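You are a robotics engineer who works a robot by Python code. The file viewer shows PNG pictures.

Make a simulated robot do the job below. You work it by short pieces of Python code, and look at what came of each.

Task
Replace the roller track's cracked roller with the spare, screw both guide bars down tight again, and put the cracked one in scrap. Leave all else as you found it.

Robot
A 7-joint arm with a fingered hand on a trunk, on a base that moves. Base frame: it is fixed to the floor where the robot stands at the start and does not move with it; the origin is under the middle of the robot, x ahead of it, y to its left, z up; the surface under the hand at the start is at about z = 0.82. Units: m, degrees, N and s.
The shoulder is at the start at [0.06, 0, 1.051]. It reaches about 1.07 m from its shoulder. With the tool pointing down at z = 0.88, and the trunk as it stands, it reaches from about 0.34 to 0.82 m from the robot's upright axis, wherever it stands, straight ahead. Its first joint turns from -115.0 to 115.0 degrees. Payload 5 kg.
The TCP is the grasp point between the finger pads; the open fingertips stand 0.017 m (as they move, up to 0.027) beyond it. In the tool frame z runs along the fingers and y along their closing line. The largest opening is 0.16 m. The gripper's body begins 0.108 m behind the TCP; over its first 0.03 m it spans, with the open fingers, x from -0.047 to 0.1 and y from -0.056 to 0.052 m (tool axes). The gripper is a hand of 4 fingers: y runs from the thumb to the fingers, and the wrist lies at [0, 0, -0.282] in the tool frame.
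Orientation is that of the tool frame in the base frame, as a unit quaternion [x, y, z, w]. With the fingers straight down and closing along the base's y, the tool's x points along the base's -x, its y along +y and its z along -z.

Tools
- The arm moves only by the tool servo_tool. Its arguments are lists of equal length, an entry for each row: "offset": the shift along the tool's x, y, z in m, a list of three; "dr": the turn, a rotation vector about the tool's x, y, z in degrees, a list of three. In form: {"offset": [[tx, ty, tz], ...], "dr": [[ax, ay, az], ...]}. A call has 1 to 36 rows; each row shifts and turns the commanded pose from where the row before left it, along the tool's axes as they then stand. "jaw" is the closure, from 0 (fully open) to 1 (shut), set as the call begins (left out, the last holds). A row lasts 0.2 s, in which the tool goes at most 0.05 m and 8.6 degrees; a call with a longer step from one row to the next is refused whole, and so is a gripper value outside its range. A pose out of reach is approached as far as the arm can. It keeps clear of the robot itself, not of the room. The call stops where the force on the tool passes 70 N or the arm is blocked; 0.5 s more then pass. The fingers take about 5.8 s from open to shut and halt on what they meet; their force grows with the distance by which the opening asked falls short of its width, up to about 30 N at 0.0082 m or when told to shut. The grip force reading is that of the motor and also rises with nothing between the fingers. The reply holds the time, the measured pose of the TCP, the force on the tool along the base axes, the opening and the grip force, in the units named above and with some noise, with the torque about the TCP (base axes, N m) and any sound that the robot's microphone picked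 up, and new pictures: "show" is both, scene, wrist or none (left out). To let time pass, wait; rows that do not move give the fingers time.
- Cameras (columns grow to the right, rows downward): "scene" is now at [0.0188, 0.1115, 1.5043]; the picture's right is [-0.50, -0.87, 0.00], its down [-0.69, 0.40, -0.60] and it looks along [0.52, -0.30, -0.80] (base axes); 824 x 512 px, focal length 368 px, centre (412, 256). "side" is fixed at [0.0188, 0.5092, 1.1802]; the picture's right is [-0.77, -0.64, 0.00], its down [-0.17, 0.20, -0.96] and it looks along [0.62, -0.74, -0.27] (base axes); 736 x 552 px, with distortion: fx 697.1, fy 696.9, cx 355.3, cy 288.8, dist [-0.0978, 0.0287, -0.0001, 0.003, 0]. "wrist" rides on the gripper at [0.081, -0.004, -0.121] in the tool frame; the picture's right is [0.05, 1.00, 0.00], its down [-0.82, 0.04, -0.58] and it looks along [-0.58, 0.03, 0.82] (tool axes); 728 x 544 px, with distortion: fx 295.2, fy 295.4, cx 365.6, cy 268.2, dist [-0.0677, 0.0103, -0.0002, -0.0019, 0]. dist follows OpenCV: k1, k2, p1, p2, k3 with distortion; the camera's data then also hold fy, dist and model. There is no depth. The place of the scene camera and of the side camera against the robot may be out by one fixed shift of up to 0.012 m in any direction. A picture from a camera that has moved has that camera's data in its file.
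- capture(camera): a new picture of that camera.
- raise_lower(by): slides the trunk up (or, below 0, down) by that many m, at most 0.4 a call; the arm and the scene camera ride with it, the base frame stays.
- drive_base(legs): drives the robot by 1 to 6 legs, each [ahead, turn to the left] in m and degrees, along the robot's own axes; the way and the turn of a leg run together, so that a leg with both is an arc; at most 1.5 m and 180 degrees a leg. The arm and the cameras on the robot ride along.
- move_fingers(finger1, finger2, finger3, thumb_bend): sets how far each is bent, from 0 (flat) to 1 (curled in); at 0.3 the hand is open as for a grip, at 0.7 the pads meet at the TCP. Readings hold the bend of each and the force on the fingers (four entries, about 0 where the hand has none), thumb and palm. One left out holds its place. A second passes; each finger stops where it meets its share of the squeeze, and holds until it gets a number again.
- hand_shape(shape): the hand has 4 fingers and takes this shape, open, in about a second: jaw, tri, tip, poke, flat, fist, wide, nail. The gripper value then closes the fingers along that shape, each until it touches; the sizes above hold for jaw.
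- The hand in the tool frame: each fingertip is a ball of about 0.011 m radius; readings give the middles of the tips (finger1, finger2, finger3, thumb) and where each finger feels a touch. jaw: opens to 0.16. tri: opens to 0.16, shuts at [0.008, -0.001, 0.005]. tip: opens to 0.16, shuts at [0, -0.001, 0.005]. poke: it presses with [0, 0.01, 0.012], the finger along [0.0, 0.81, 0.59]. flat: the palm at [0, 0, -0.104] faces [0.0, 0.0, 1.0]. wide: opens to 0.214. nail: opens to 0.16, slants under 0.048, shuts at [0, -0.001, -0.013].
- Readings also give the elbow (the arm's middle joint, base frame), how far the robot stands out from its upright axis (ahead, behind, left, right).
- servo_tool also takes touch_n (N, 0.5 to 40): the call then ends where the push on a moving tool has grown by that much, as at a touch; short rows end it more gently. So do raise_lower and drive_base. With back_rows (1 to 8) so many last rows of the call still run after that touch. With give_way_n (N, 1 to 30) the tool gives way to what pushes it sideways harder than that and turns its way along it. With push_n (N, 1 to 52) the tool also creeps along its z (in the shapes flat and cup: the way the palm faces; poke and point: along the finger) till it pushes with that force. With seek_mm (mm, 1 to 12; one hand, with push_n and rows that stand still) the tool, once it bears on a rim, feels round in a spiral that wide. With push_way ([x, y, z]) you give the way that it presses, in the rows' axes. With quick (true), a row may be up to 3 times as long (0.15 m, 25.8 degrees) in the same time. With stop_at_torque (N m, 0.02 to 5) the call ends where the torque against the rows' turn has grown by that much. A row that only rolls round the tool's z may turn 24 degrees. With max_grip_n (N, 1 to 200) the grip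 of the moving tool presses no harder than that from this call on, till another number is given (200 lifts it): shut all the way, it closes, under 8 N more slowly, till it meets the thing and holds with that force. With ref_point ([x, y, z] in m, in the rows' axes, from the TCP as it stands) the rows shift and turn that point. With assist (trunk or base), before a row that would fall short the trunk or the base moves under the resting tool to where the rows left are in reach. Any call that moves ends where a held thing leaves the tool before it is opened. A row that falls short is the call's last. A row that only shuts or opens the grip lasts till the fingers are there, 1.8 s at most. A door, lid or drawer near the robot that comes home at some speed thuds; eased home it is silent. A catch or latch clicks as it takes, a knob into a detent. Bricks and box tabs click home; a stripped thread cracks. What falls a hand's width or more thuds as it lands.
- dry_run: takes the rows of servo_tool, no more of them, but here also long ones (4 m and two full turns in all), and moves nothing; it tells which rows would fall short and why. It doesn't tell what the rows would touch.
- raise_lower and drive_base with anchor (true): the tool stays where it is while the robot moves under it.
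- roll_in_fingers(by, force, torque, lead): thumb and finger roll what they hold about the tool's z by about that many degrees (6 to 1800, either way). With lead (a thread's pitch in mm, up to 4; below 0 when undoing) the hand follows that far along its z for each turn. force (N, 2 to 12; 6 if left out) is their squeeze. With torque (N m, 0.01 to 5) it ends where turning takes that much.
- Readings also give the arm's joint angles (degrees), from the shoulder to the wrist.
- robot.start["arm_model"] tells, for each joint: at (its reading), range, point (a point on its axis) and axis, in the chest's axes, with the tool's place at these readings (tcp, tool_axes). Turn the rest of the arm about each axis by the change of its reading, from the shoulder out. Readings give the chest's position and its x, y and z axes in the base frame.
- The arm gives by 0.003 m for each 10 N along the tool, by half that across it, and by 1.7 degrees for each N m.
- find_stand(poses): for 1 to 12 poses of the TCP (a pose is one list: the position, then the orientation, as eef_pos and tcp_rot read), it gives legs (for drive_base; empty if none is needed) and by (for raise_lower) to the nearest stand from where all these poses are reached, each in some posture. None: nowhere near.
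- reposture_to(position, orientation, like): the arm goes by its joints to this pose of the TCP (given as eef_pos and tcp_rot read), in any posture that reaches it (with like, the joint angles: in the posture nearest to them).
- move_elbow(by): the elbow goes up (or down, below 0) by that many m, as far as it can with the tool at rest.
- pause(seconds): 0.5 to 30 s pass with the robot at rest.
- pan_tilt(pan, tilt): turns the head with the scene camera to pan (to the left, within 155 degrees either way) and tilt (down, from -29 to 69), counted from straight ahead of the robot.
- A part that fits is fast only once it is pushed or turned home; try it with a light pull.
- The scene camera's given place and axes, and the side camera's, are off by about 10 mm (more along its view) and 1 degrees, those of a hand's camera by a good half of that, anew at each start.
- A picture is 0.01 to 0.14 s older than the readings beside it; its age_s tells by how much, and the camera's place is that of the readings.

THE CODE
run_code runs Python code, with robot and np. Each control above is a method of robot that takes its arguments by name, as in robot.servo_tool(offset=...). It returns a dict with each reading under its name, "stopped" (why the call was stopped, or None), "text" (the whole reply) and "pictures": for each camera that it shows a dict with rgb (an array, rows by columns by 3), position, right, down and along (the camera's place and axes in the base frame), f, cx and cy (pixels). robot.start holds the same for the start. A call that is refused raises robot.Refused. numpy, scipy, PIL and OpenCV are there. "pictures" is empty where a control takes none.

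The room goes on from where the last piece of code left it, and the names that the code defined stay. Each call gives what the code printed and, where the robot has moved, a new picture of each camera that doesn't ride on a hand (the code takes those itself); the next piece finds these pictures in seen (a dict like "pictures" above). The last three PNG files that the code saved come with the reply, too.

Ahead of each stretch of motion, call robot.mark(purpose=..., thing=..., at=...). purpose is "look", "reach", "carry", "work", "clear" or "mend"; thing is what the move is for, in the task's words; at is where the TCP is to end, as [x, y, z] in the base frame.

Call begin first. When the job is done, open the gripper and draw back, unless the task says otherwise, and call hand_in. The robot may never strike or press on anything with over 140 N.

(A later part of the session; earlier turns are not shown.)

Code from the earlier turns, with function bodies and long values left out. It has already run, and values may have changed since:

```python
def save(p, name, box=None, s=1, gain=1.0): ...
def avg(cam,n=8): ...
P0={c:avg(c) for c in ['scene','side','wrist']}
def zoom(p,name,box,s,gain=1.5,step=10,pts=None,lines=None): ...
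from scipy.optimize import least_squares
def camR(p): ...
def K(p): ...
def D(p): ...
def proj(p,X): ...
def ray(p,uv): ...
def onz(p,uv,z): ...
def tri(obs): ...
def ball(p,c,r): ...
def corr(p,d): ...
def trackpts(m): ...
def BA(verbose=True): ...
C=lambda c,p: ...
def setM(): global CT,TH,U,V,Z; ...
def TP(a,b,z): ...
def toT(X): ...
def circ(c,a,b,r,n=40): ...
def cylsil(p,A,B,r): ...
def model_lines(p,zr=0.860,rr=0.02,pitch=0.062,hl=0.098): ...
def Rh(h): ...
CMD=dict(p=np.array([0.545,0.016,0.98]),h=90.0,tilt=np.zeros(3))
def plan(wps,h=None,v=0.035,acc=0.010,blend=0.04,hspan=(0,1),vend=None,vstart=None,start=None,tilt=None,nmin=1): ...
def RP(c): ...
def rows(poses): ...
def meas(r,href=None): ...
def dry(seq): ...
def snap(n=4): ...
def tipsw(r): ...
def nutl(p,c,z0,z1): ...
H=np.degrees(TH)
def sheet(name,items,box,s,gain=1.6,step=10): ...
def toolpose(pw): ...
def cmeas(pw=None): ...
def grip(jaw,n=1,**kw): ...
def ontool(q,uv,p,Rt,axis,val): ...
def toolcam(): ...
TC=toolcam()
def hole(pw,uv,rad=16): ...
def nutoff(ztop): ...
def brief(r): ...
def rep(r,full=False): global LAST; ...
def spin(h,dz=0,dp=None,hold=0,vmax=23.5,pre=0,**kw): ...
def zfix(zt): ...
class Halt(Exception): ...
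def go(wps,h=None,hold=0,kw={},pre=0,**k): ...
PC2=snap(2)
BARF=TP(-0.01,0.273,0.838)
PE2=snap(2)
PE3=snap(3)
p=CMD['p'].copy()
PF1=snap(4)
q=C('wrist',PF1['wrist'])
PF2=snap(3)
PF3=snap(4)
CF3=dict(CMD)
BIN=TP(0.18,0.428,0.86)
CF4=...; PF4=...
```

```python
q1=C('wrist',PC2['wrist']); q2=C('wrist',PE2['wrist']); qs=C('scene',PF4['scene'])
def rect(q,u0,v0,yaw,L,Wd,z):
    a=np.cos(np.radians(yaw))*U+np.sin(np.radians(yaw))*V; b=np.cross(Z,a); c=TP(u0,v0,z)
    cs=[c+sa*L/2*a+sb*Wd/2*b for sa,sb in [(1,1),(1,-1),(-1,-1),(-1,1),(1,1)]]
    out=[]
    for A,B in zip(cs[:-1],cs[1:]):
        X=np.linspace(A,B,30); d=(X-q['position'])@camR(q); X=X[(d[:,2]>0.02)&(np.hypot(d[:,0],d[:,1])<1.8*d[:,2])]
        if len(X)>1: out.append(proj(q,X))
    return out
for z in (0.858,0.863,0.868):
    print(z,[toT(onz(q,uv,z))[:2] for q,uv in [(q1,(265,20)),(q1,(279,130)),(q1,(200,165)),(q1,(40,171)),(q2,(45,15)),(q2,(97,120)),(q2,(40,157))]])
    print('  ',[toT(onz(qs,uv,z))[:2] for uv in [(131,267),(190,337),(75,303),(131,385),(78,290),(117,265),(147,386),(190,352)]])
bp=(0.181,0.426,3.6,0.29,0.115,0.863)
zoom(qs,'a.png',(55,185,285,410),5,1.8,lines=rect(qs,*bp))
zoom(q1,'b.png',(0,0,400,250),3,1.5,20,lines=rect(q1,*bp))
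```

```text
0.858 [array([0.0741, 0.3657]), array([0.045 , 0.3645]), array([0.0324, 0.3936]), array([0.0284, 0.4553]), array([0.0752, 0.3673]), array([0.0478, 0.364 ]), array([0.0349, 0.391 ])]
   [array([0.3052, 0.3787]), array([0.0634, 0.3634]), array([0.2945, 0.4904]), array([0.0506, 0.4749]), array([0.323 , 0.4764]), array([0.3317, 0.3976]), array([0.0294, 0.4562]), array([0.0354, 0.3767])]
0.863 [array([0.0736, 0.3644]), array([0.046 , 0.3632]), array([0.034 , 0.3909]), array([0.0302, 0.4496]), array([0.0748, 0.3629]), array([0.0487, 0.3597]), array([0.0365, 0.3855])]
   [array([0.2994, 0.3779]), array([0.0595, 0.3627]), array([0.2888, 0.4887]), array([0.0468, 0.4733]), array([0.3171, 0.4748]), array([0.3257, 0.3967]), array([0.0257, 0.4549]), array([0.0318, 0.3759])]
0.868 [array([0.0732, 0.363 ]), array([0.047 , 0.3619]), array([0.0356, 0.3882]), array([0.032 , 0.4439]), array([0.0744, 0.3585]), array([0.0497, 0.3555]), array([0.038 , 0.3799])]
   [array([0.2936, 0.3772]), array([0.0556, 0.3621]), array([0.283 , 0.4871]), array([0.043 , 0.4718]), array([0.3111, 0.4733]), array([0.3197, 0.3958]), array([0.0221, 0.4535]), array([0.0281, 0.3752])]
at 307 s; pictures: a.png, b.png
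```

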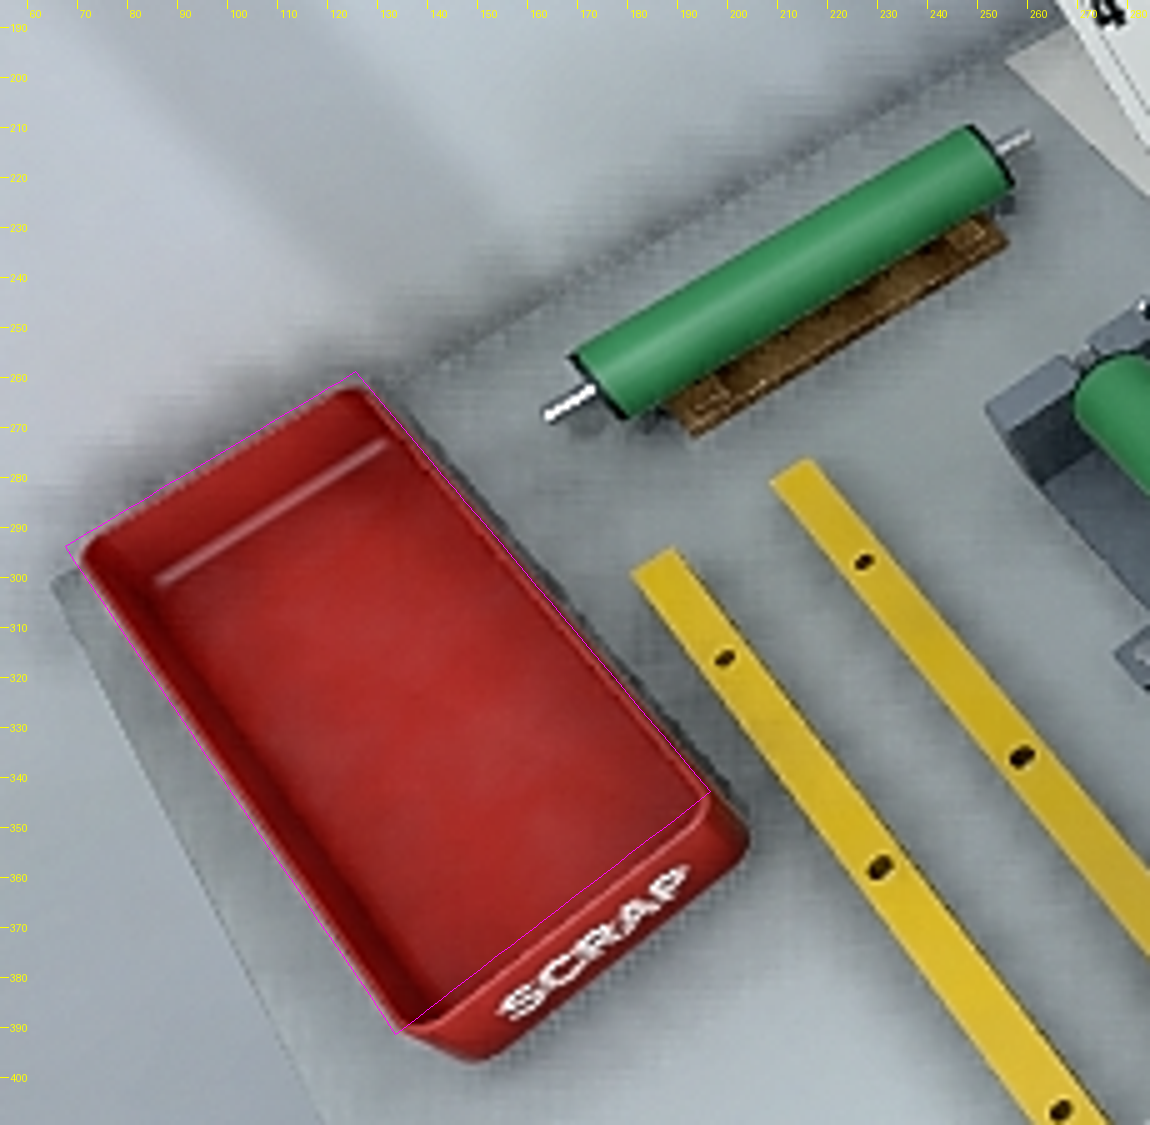

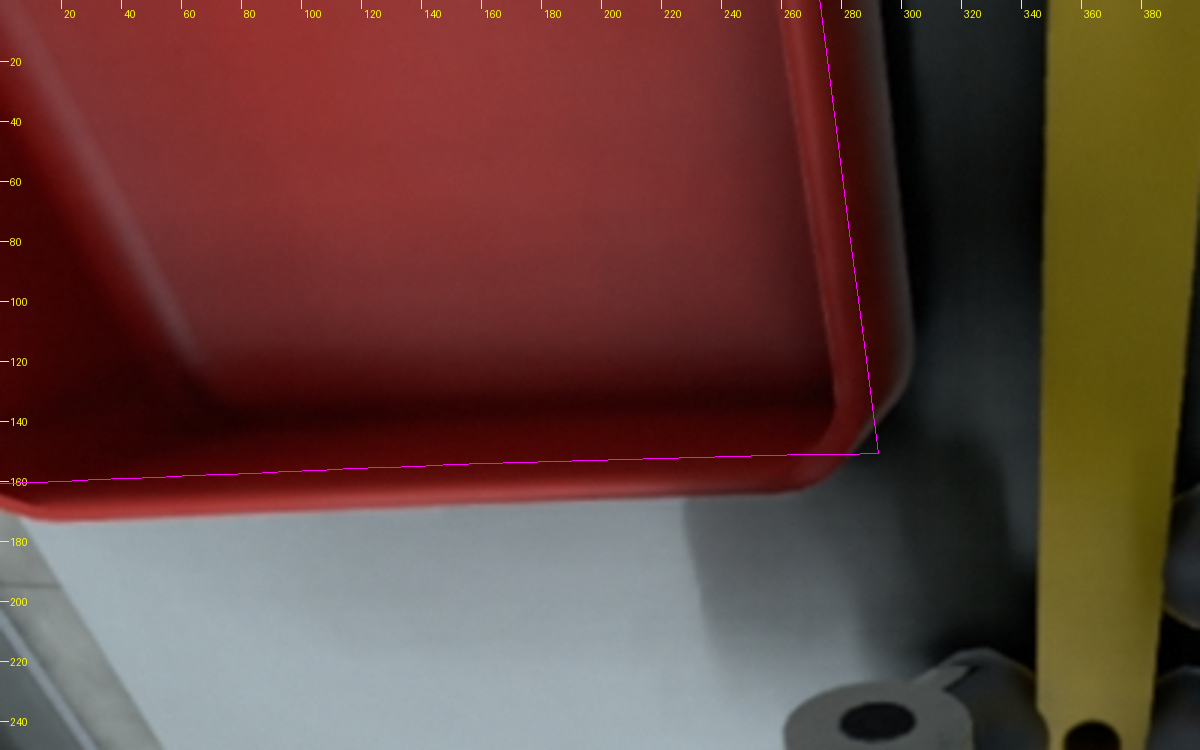

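```python
BIN=TP(0.18,0.432,0.857)
robot.mark(purpose='carry',thing='cracked roller',at=BIN.tolist())
p=CMD['p'].copy()
go([[p[0],p[1],0.955],[BIN[0],BIN[1],0.955],BIN+0.014*Z],H-90+3.6,v=0.03,acc=0.005,blend=[0.025,0.04],hspan=(0.15,0.8))
PG1=snap(2)
go([BIN-0.006*Z],v=0.002,touch_n=2.5,ok=True)
PG2=snap(2)
zoom(PG2['wrist'],'a.png',(0,0,728,544),1.6,1.5,40)
```

```text
t 312.7 stop None pos [0.5668 0.4184 0.8707] T [0.1808 0.4318 0.8707] h -71.47 tilt [ 0.36 -0.06 -0.  ] err mm [ 0.8 -0.  -0.3]
  F [-0.3, 0.6, -2.2] M [0.0, -0.01, 0.02] gap 0.0308 grip 18.2 ff [4.6, 4.0, 4.6, 0.1, 13.5, 0.0] j [-40.1, 42.9, -1.0, 76.1, -18.9, 71.5, 90.7]
  tips [[0.0297, 0.025, 0.0057], [0.0002, 0.0251, 0.0064], [-0.0302, 0.0253, 0.0059], [-0.0001, -0.0268, 0.0026]]
   {'touch': [[0.031, 0.0163, 0.009], [0.0006, 0.0167, 0.0093], [-0.0297, 0.0171, 0.009], [0.0007, -0.018, 0.0067]], "joints allow a turn about the tool's z of": [170.0, -280.0]}
t 315.2 stop stopped in row 10: the force on the tool changed by as much as was asked; the commanded pose now lies on the row's line, as far along as the tool got pos [0.5664 0.418  0.8579] T [0.1803 0.4315 0.8579] h -71.47 tilt [ 0.36 -0.06 -0.  ] err mm [ 0.4 -0.4  0. ]
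  F [0.3, 0.5, -1.2] M [-0.02, 0.03, 0.0] gap 0.0308 grip 18.5 ff [4.6, 4.1, 4.8, 0.0, 13.8, 0.0] j [-40.2, 43.6, -1.0, 76.7, -18.3, 69.9, 91.3]
  tips [[0.0297, 0.025, 0.0057], [0.0002, 0.0251, 0.0064], [-0.0302, 0.0253, 0.0059], [-0.0001, -0.0268, 0.0026]]
   {'touch': [[0.0297, 0.0172, 0.0088], [0.0005, 0.017, 0.0094], [-0.0299, 0.0167, 0.0096], [-0.0003, -0.0182, 0.0069]], "joints allow a turn about the tool's z of": [160.0, -280.0], 'stopped in row 10': "the force on the tool changed by as much as was asked; the commanded pose now lies on the row's line, as far along as the tool got"}
at 315 s; pictures: scene, side, a.png
```

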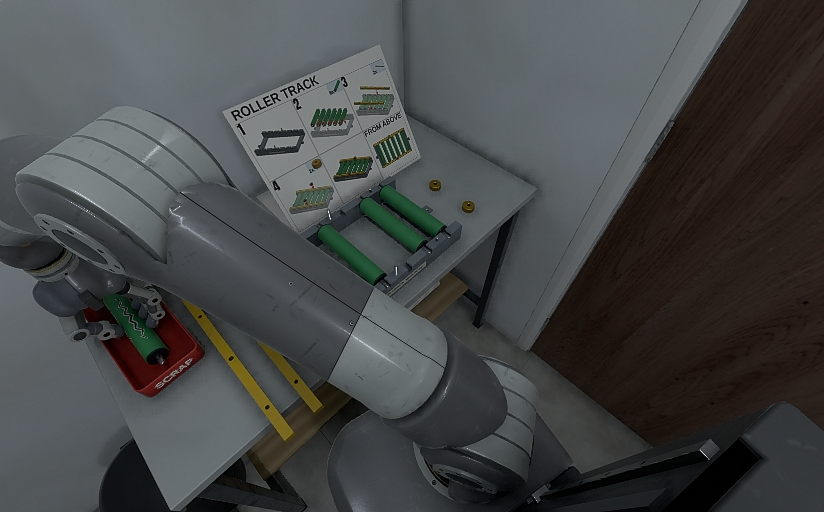

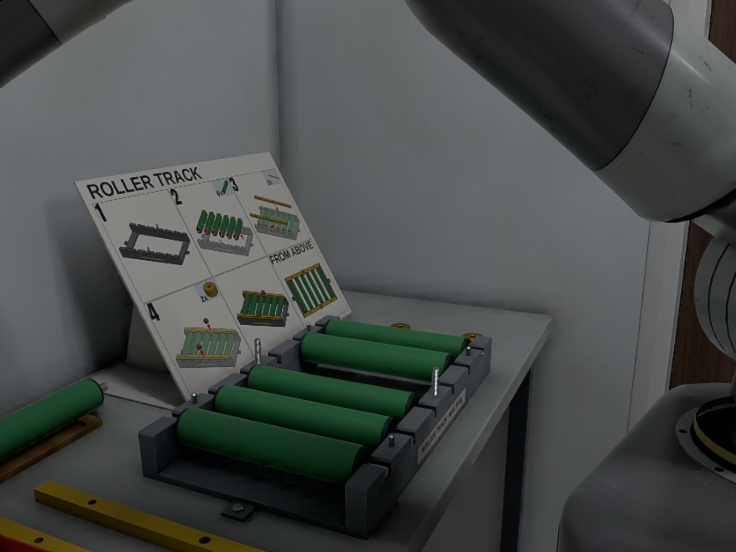

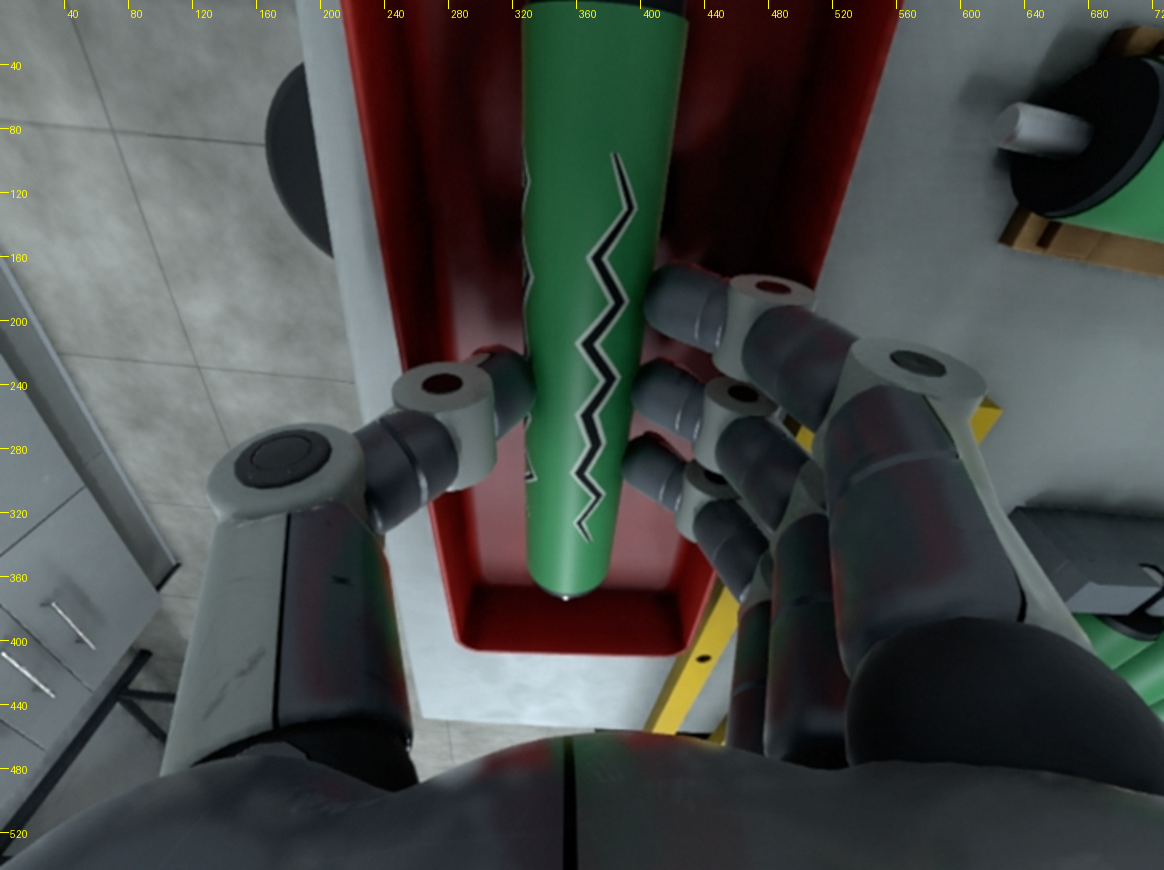

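```python
from scipy.ndimage import map_coordinates, gaussian_filter
Q0={c:C(c,P0[c]) for c in P0}; qg=C('wrist',PG2['wrist']); qs=C('scene',PF4['scene'])
A,e=tri([(Q0['wrist'],(436,325)),(Q0['side'],(104,386)),(qs,(260.3,211.3))]); print(A,toT(A),e)
B,e=tri([(qs,(163.3,267.7)),(qg,(629.5,78.5))]); print(B,toT(B),e,np.linalg.norm(A-B))
SPC=(A+B)/2; ax=(B-A)/np.linalg.norm(B-A); SPH=np.degrees(np.arctan2(ax[1],ax[0]))-90; print(SPC,toT(SPC),SPH)
def rl(q,c,ax,hl=0.096):
    n=np.cross(ax,Z); return cylsil(q,c-hl*ax,c+hl*ax,0.019)+[proj(q,circ(c+s*hl*ax,n,Z,0.019)) for s in (1,-1)]
zoom(qs,'a.png',(150,195,275,285),9,1.8,lines=rl(qs,SPC,ax))
zoom(Q0['side'],'b.png',(0,360,130,480),7,1.8,lines=rl(Q0['side'],SPC,ax))
zoom(qg,'c.png',(580,0,728,180),6,1.8,lines=rl(qg,SPC,ax)[2:3])
```

```text
[0.7357 0.1152 0.8458] [0.2668 0.0956 0.8458] [array([-0. , -0.4]), array([0.1, 0.1]), array([-0.2, -0.2])]
[0.677  0.3446 0.8453] [0.2685 0.3324 0.8453] [array([ 0., -0.]), array([-0.1,  0. ])] 0.236826201774176
[0.7063 0.2299 0.8455] [0.2677 0.214  0.8455] 14.358936866587058
at 315 s; pictures: a.png, b.png, c.png
```

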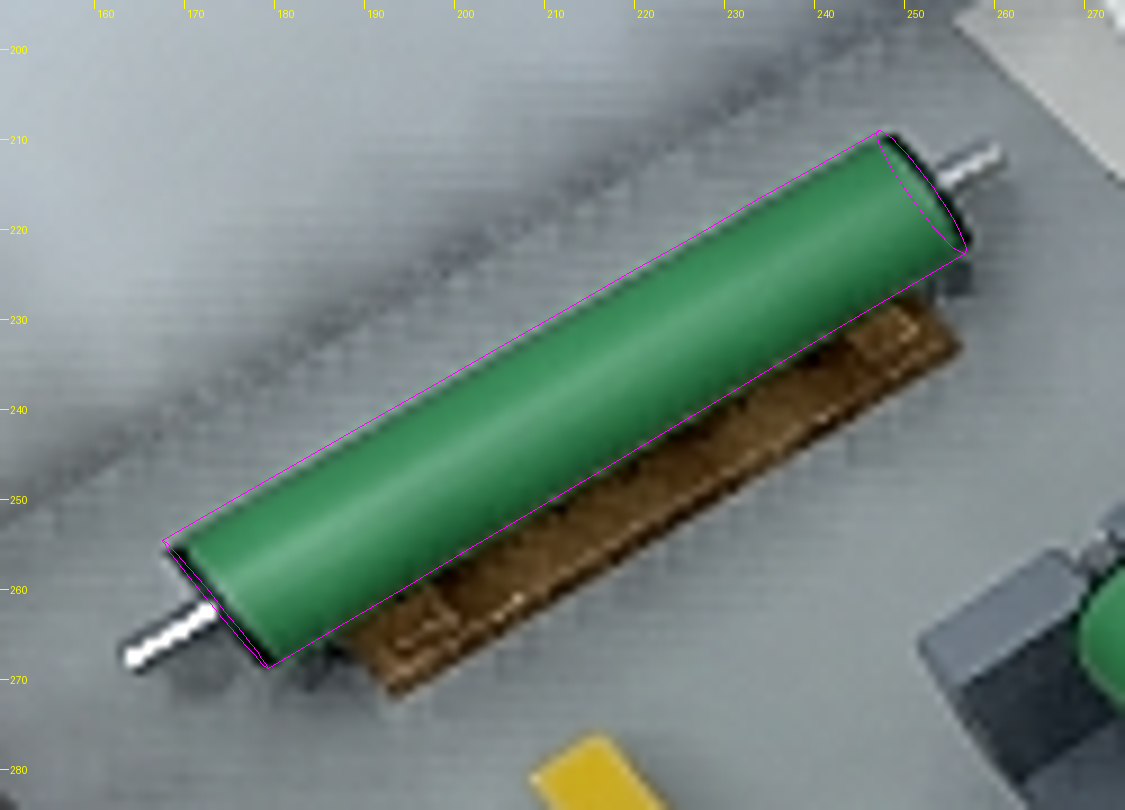

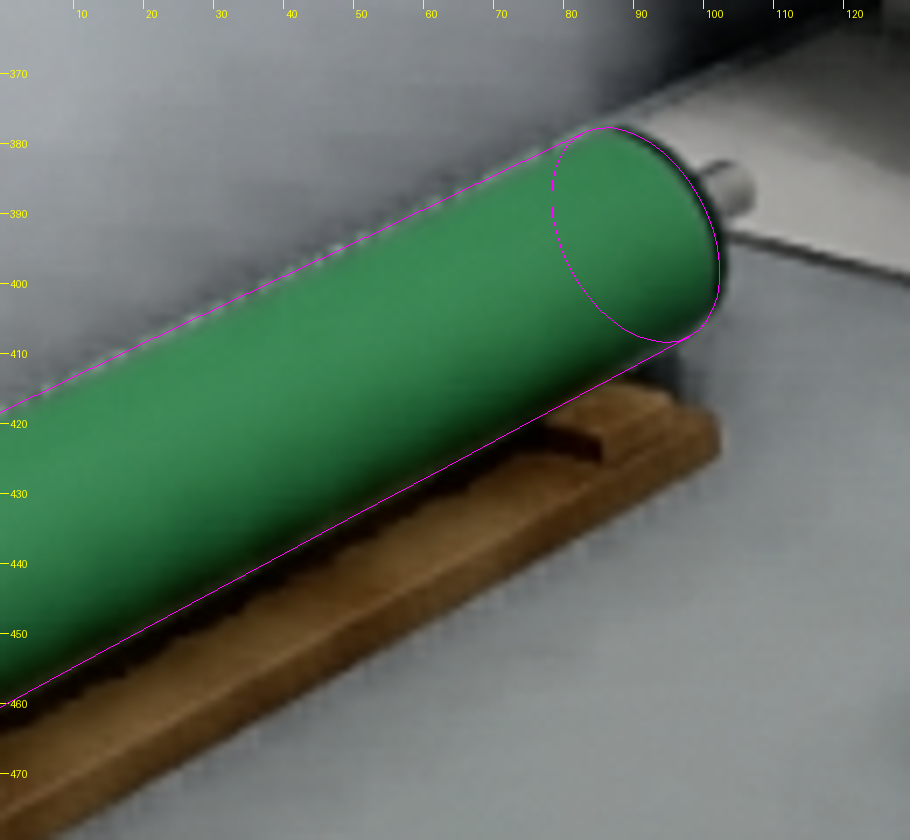

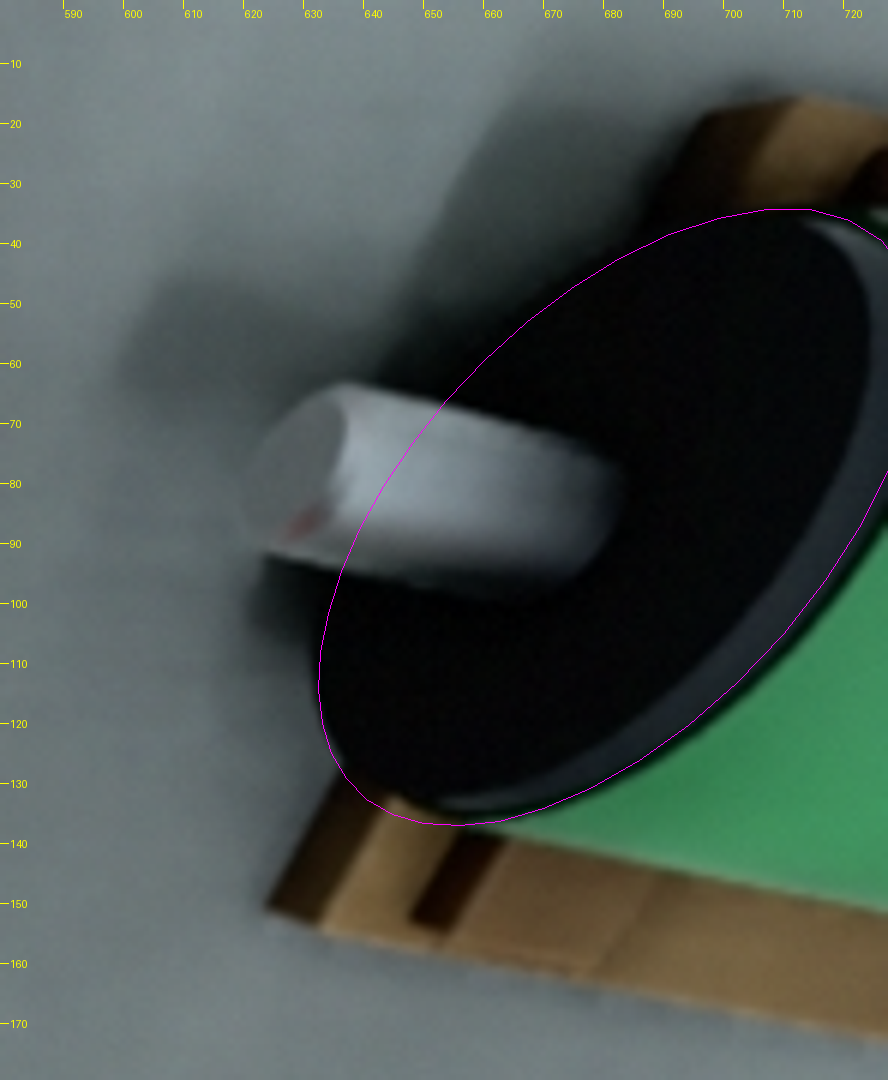

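```python
VERB=False
robot.mark(purpose='clear',thing='cracked roller',at=(BIN+0.07*Z).tolist())
grip(0.76)
robot.mark(purpose='reach',thing='spare roller',at=(SPC+0.0157*Z).tolist())
p=CMD['p'].copy()
go([[p[0],p[1],0.935],TP(0.255,0.214,0.935),SPC+0.045*Z],SPH,v=0.03,acc=0.007,blend=[0.03,0.025],hspan=(0.12,0.78),jaw=0.72)
PH1=snap(4); RH1=LAST
def fitroller(pw,x0,rr=0.0188,free=(0,1,2,3,4)):
    # roller in the tool frame: x,y,z of its middle, yaw, pitch
    a=pw['rgb'].astype(float); g=gaussian_filter((a[...,1]-a[...,0])/(a.sum(2)+20),0.6); x=np.array(x0,float); xi=x.copy()
    def model(x):
        ax=np.array([1,x[3],x[4]]); ax/=np.linalg.norm(ax); c=x[:3]
        w=TC['position']-c; w-=ax*(w@ax); L=np.linalg.norm(w); w/=L; n=np.cross(ax,w); cs=rr/L; sn=np.sqrt(1-cs*cs); X=[];N=[]
        for t in np.r_[np.linspace(-0.088,-0.062,10),np.linspace(0.05,0.088,14)]:
            for sg in (1,-1): d=cs*w+sg*sn*n; X.append(c+t*ax+rr*d); N.append(d)
        for ph in np.linspace(-0.9,0.9,11):
            for sg in (1,-1): X.append(c+sg*0.093*ax+rr*(np.cos(ph)*w+np.sin(ph)*n)); N.append(sg*ax)
        X=np.array(X); uv=proj(TC,X); nn=proj(TC,X+1e-4*np.array(N))-uv; return uv,nn/np.linalg.norm(nn,axis=1)[:,None]
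    for rng in (8,4,3):
        uv,nn=model(x); s=np.arange(-rng,rng+.01,0.2); Pp=uv[:,None]+nn[:,None]*s[None,:,None]
        pr=map_coordinates(g,[Pp[...,1],Pp[...,0]],order=1,mode='nearest'); gr=-np.gradient(gaussian_filter(pr,(0,3)),axis=1); k=gr.argmax(1); ok=(gr.max(1)>0.004)&(k>0)&(k<len(s)-1)
        E=uv+nn*s[k][:,None]
        def f(y):
            xx=x.copy(); xx[list(free)]=y; return (((model(xx)[0]-E)*nn).sum(1))[ok]
        so=least_squares(f,x[list(free)],loss='soft_l1',f_scale=0.4,x_scale=0.001); x[list(free)]=so.x
    print('   roller mm',np.round(x[:3]*1000,1),'yaw,pitch',np.round(np.degrees(x[3:]),2),'n',ok.sum(),'rms %.2f'%np.sqrt(np.mean(so.fun**2))); return x,E[ok]
for P in (PF3,PF4,PG1): XC,E=fitroller(P['wrist'],[0,0,0.0157,0,0])
fitroller(PF1['wrist'],[0,0,0.042,0,0])
xs,E=fitroller(PH1['wrist'],[0,0,0.045,0,0])
zoom(PH1['wrist'],'a.png',(0,0,728,544),1.8,1.5,40,pts=E)
```

```text
t 316.2 None T [0.1794 0.4309 0.8579] h -71 tilt [ 0.4 -0.1] F [0.11, -0.07, 0.22] Mz -0.05 gap 0.0373 touch [] []
t 320.6 None T [0.2669 0.2142 0.8905] h 14 tilt [0.1 0.1] F [1.2, 0.1, -0.7] Mz -0.04 gap 0.0444 touch [] []
   roller mm [ 0.2  0.3 14. ] yaw,pitch [ 0.15 -0.04] n 64 rms 0.92
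   roller mm [ 0.1  0.4 13.9] yaw,pitch [ 0.14 -0.24] n 65 rms 0.83
   roller mm [ 0.1 -0.6 13.2] yaw,pitch [ 0.39 -0.02] n 65 rms 0.72
   roller mm [ 2.5 -0.1 38.9] yaw,pitch [0.15 0.11] n 70 rms 1.05
   roller mm [ 1.7  1.5 40.5] yaw,pitch [-0.4  -0.75] n 68 rms 0.90
at 321 s; pictures: scene, side, a.png
```

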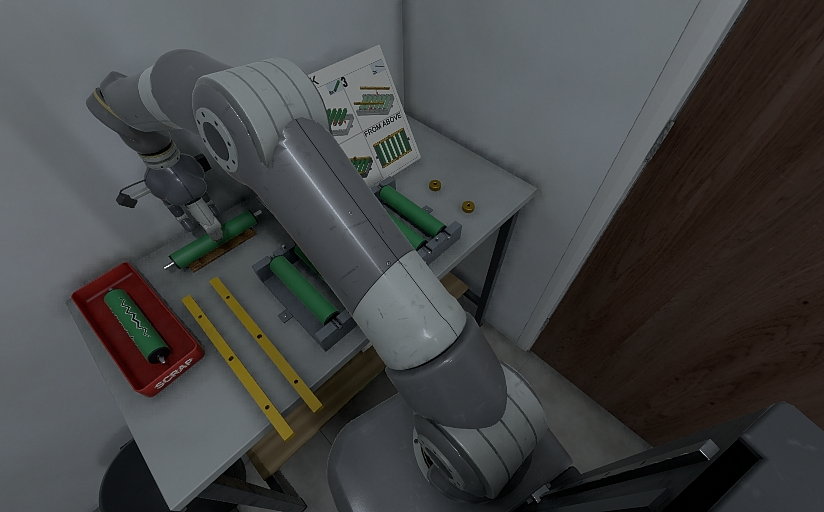

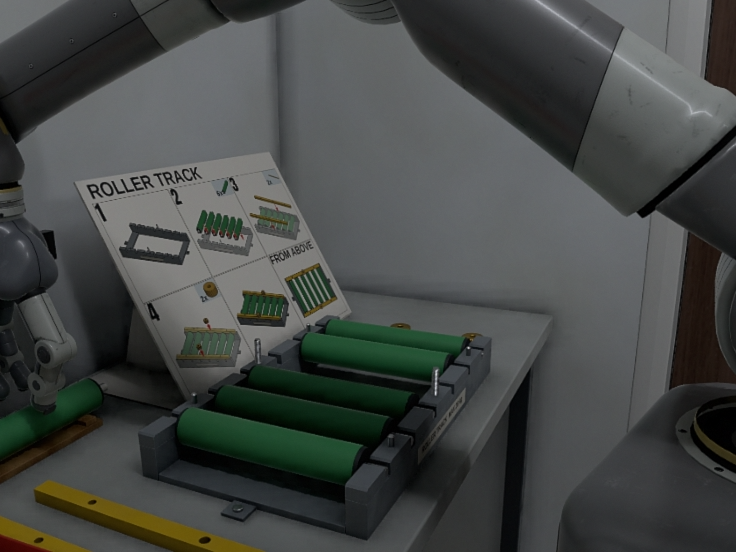

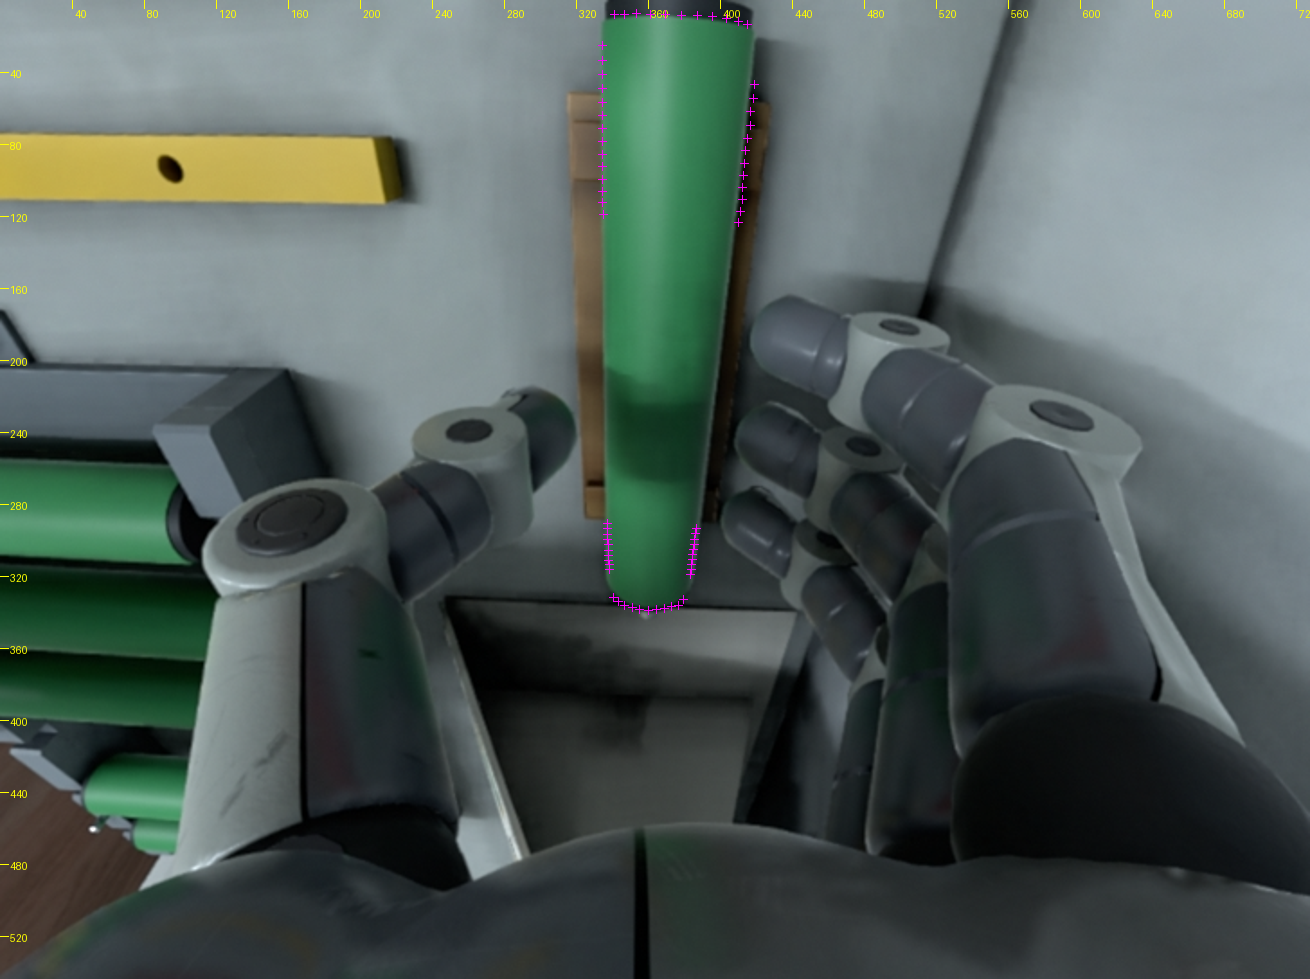

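```python
go([CMD['p']+Rh(CMD['h']).apply([0.0013,0.0012,0.0288])],CMD['h']+0.5,v=0.005,acc=0.003,touch_n=4)
PH2=snap(3); fitroller(PH2['wrist'],[0,0,0.0157,0,0])
grip(0.85,max_grip_n=18)
PH3=snap(3); x,E=fitroller(PH3['wrist'],[0,0,0.0157,0,0])
assert 0.029<LAST['finger_gap']<0.036 and LAST['grasp_force']>10
robot.mark(purpose='carry',thing='spare roller',at=CF3['p'].tolist())
go([CMD['p']+0.02*Z],v=0.005,acc=0.002)
PH4=snap(3); x,E=fitroller(PH4['wrist'],[0,0,0.0157,0,0])
sheet('b.png',[PF4['wrist'],PH4['wrist']],(260,0,480,400),3,1.5,20)
```

```text
t 322.5 None T [0.2688 0.2152 0.863 ] h 15 tilt [0.1 0.1] F [0.4, 0.0, -0.7] Mz -0.04 gap 0.0444 touch [] []
   roller mm [ 0.9 -0.7 14.1] yaw,pitch [ 0.3  -0.64] n 60 rms 0.90
t 323.7 None T [0.2685 0.2153 0.863 ] h 15 tilt [0.1 0.1] F [-0.35, -0.35, 0.32] Mz 0.01 gap 0.0294 touch [[0.0305, 0.017, 0.0089], [0.0003, 0.0177, 0.0085], [-0.0301, 0.018, 0.0092], [0.0005, -0.0174, 0.0074]] []
   roller mm [ 0.9 -0.2 14.1] yaw,pitch [ 0.35 -0.57] n 60 rms 0.90
t 325.4 None T [0.2701 0.2148 0.883 ] h 15 tilt [0.1 0.1] F [-0.8, -0.2, -2.2] Mz 0.05 gap 0.0291 touch [[0.03, 0.017, 0.0091], [-0.0006, 0.0171, 0.0093], [-0.0293, 0.017, 0.0089], [0.0, -0.0175, 0.0068]] []
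   roller mm [ 1.1 -0.6 15.3] yaw,pitch [ 0.56 -0.02] n 61 rms 1.02
at 325 s; pictures: scene, side, b.png
```

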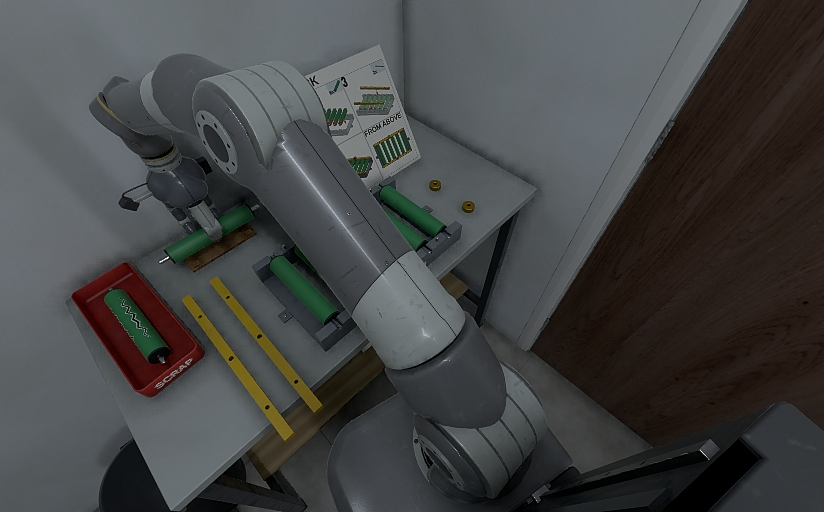

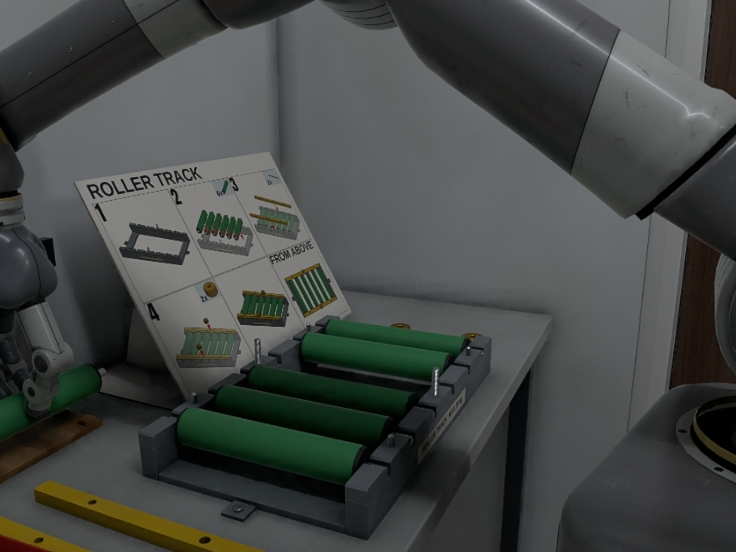

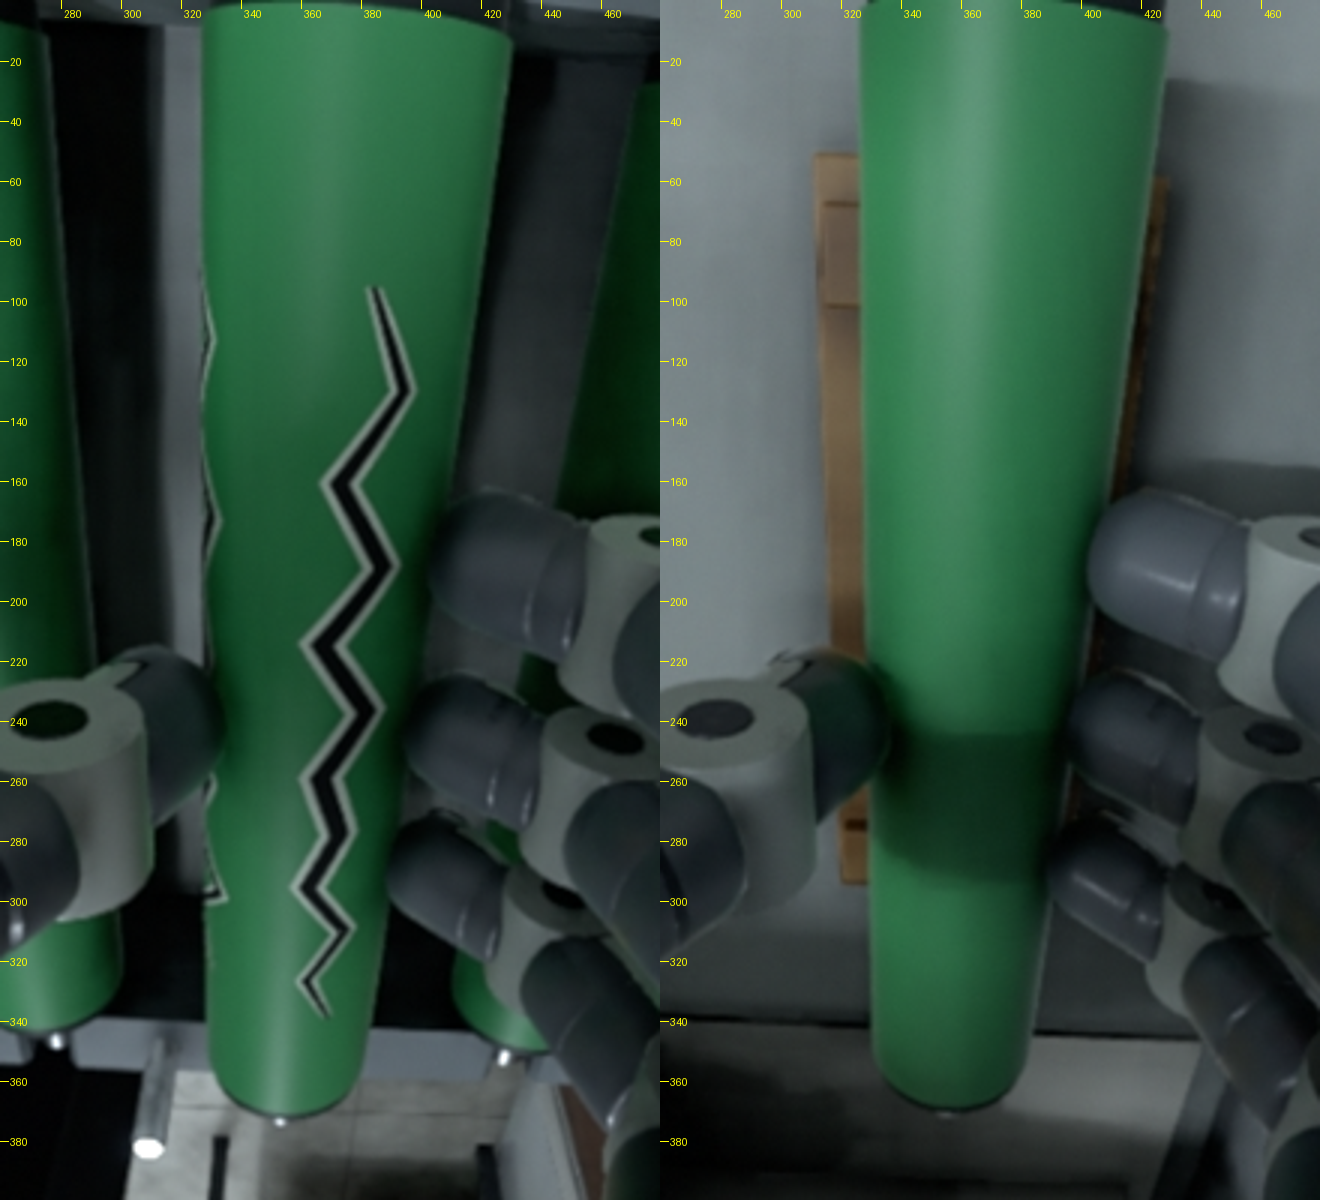

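```python
p=CMD['p'].copy(); T=CF4['p']-0.001*U
wps=[[p[0],p[1],0.96],TP(0.03,0.214,0.96),[T[0],T[1],0.96],T]; kw=dict(v=0.028,acc=0.004,blend=[0.04,0.11,0.025],hspan=(0.12,0.72))
for c in plan(wps,CF4['h'],**kw)[::2]:
    print([np.round(toT(c['p']+Rh(c['h']).apply([s*0.12,0,0.016])),3).tolist() for s in (1,-1)],round(c['h']))
    for s in (1,-1):
        e=toT(c['p']+Rh(c['h']).apply([s*0.12,0,0.016])); assert e[1]>0.088 or e[0]<0.19
go(wps,CF4['h'],**kw)
PI1=snap(4); x,E=fitroller(PI1['wrist'],[0,0,0.0157,0,0])
sheet('b.png',[PF4['wrist'],PI1['wrist']],(260,300,480,400),6,1.8,10)
sheet('c.png',[PF4['wrist'],PI1['wrist']],(240,0,540,80),4.6,2.5,10)
sheet('a.png',[PF4['side'],PI1['side']],(250,310,470,410),6)
```

```text
[[0.269, 0.335, 0.866], [0.269, 0.095, 0.866]] 15
[[0.269, 0.335, 0.875], [0.269, 0.095, 0.875]] 15
[[0.269, 0.335, 0.9], [0.269, 0.095, 0.9]] 15
[[0.258, 0.335, 0.937], [0.254, 0.095, 0.937]] 14
[[0.228, 0.333, 0.944], [0.18, 0.097, 0.944]] 3
[[0.204, 0.322, 0.944], [0.097, 0.107, 0.944]] -12
[[0.183, 0.299, 0.944], [0.022, 0.122, 0.944]] -28
[[0.161, 0.255, 0.944], [-0.042, 0.127, 0.944]] -43
[[0.143, 0.184, 0.944], [-0.087, 0.116, 0.944]] -59
[[0.135, 0.105, 0.944], [-0.104, 0.089, 0.944]] -71
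[[0.129, 0.043, 0.944], [-0.111, 0.043, 0.944]] -75
[[0.122, -0.01, 0.944], [-0.118, -0.01, 0.944]] -75
[[0.12, -0.03, 0.915], [-0.12, -0.03, 0.915]] -75
[[0.12, -0.03, 0.89], [-0.12, -0.03, 0.89]] -75
[[0.12, -0.03, 0.88], [-0.12, -0.03, 0.88]] -75
t 331.3 None T [ 0.0002 -0.0311  0.8954] h -75 tilt [-0.1 -0. ] F [-0.7, -0.9, -1.6] Mz 0.0 gap 0.0293 touch [[0.0303, 0.0175, 0.0093], [-0.0001, 0.0171, 0.0088], [-0.0295, 0.0176, 0.0089], [-0.0005, -0.0184, 0.0076]] []
   roller mm [ 0.9 -0.6 14.4] yaw,pitch [ 0.73 -0.33] n 62 rms 0.71
at 331 s; pictures: scene, side, b.png, c.png, a.png
```

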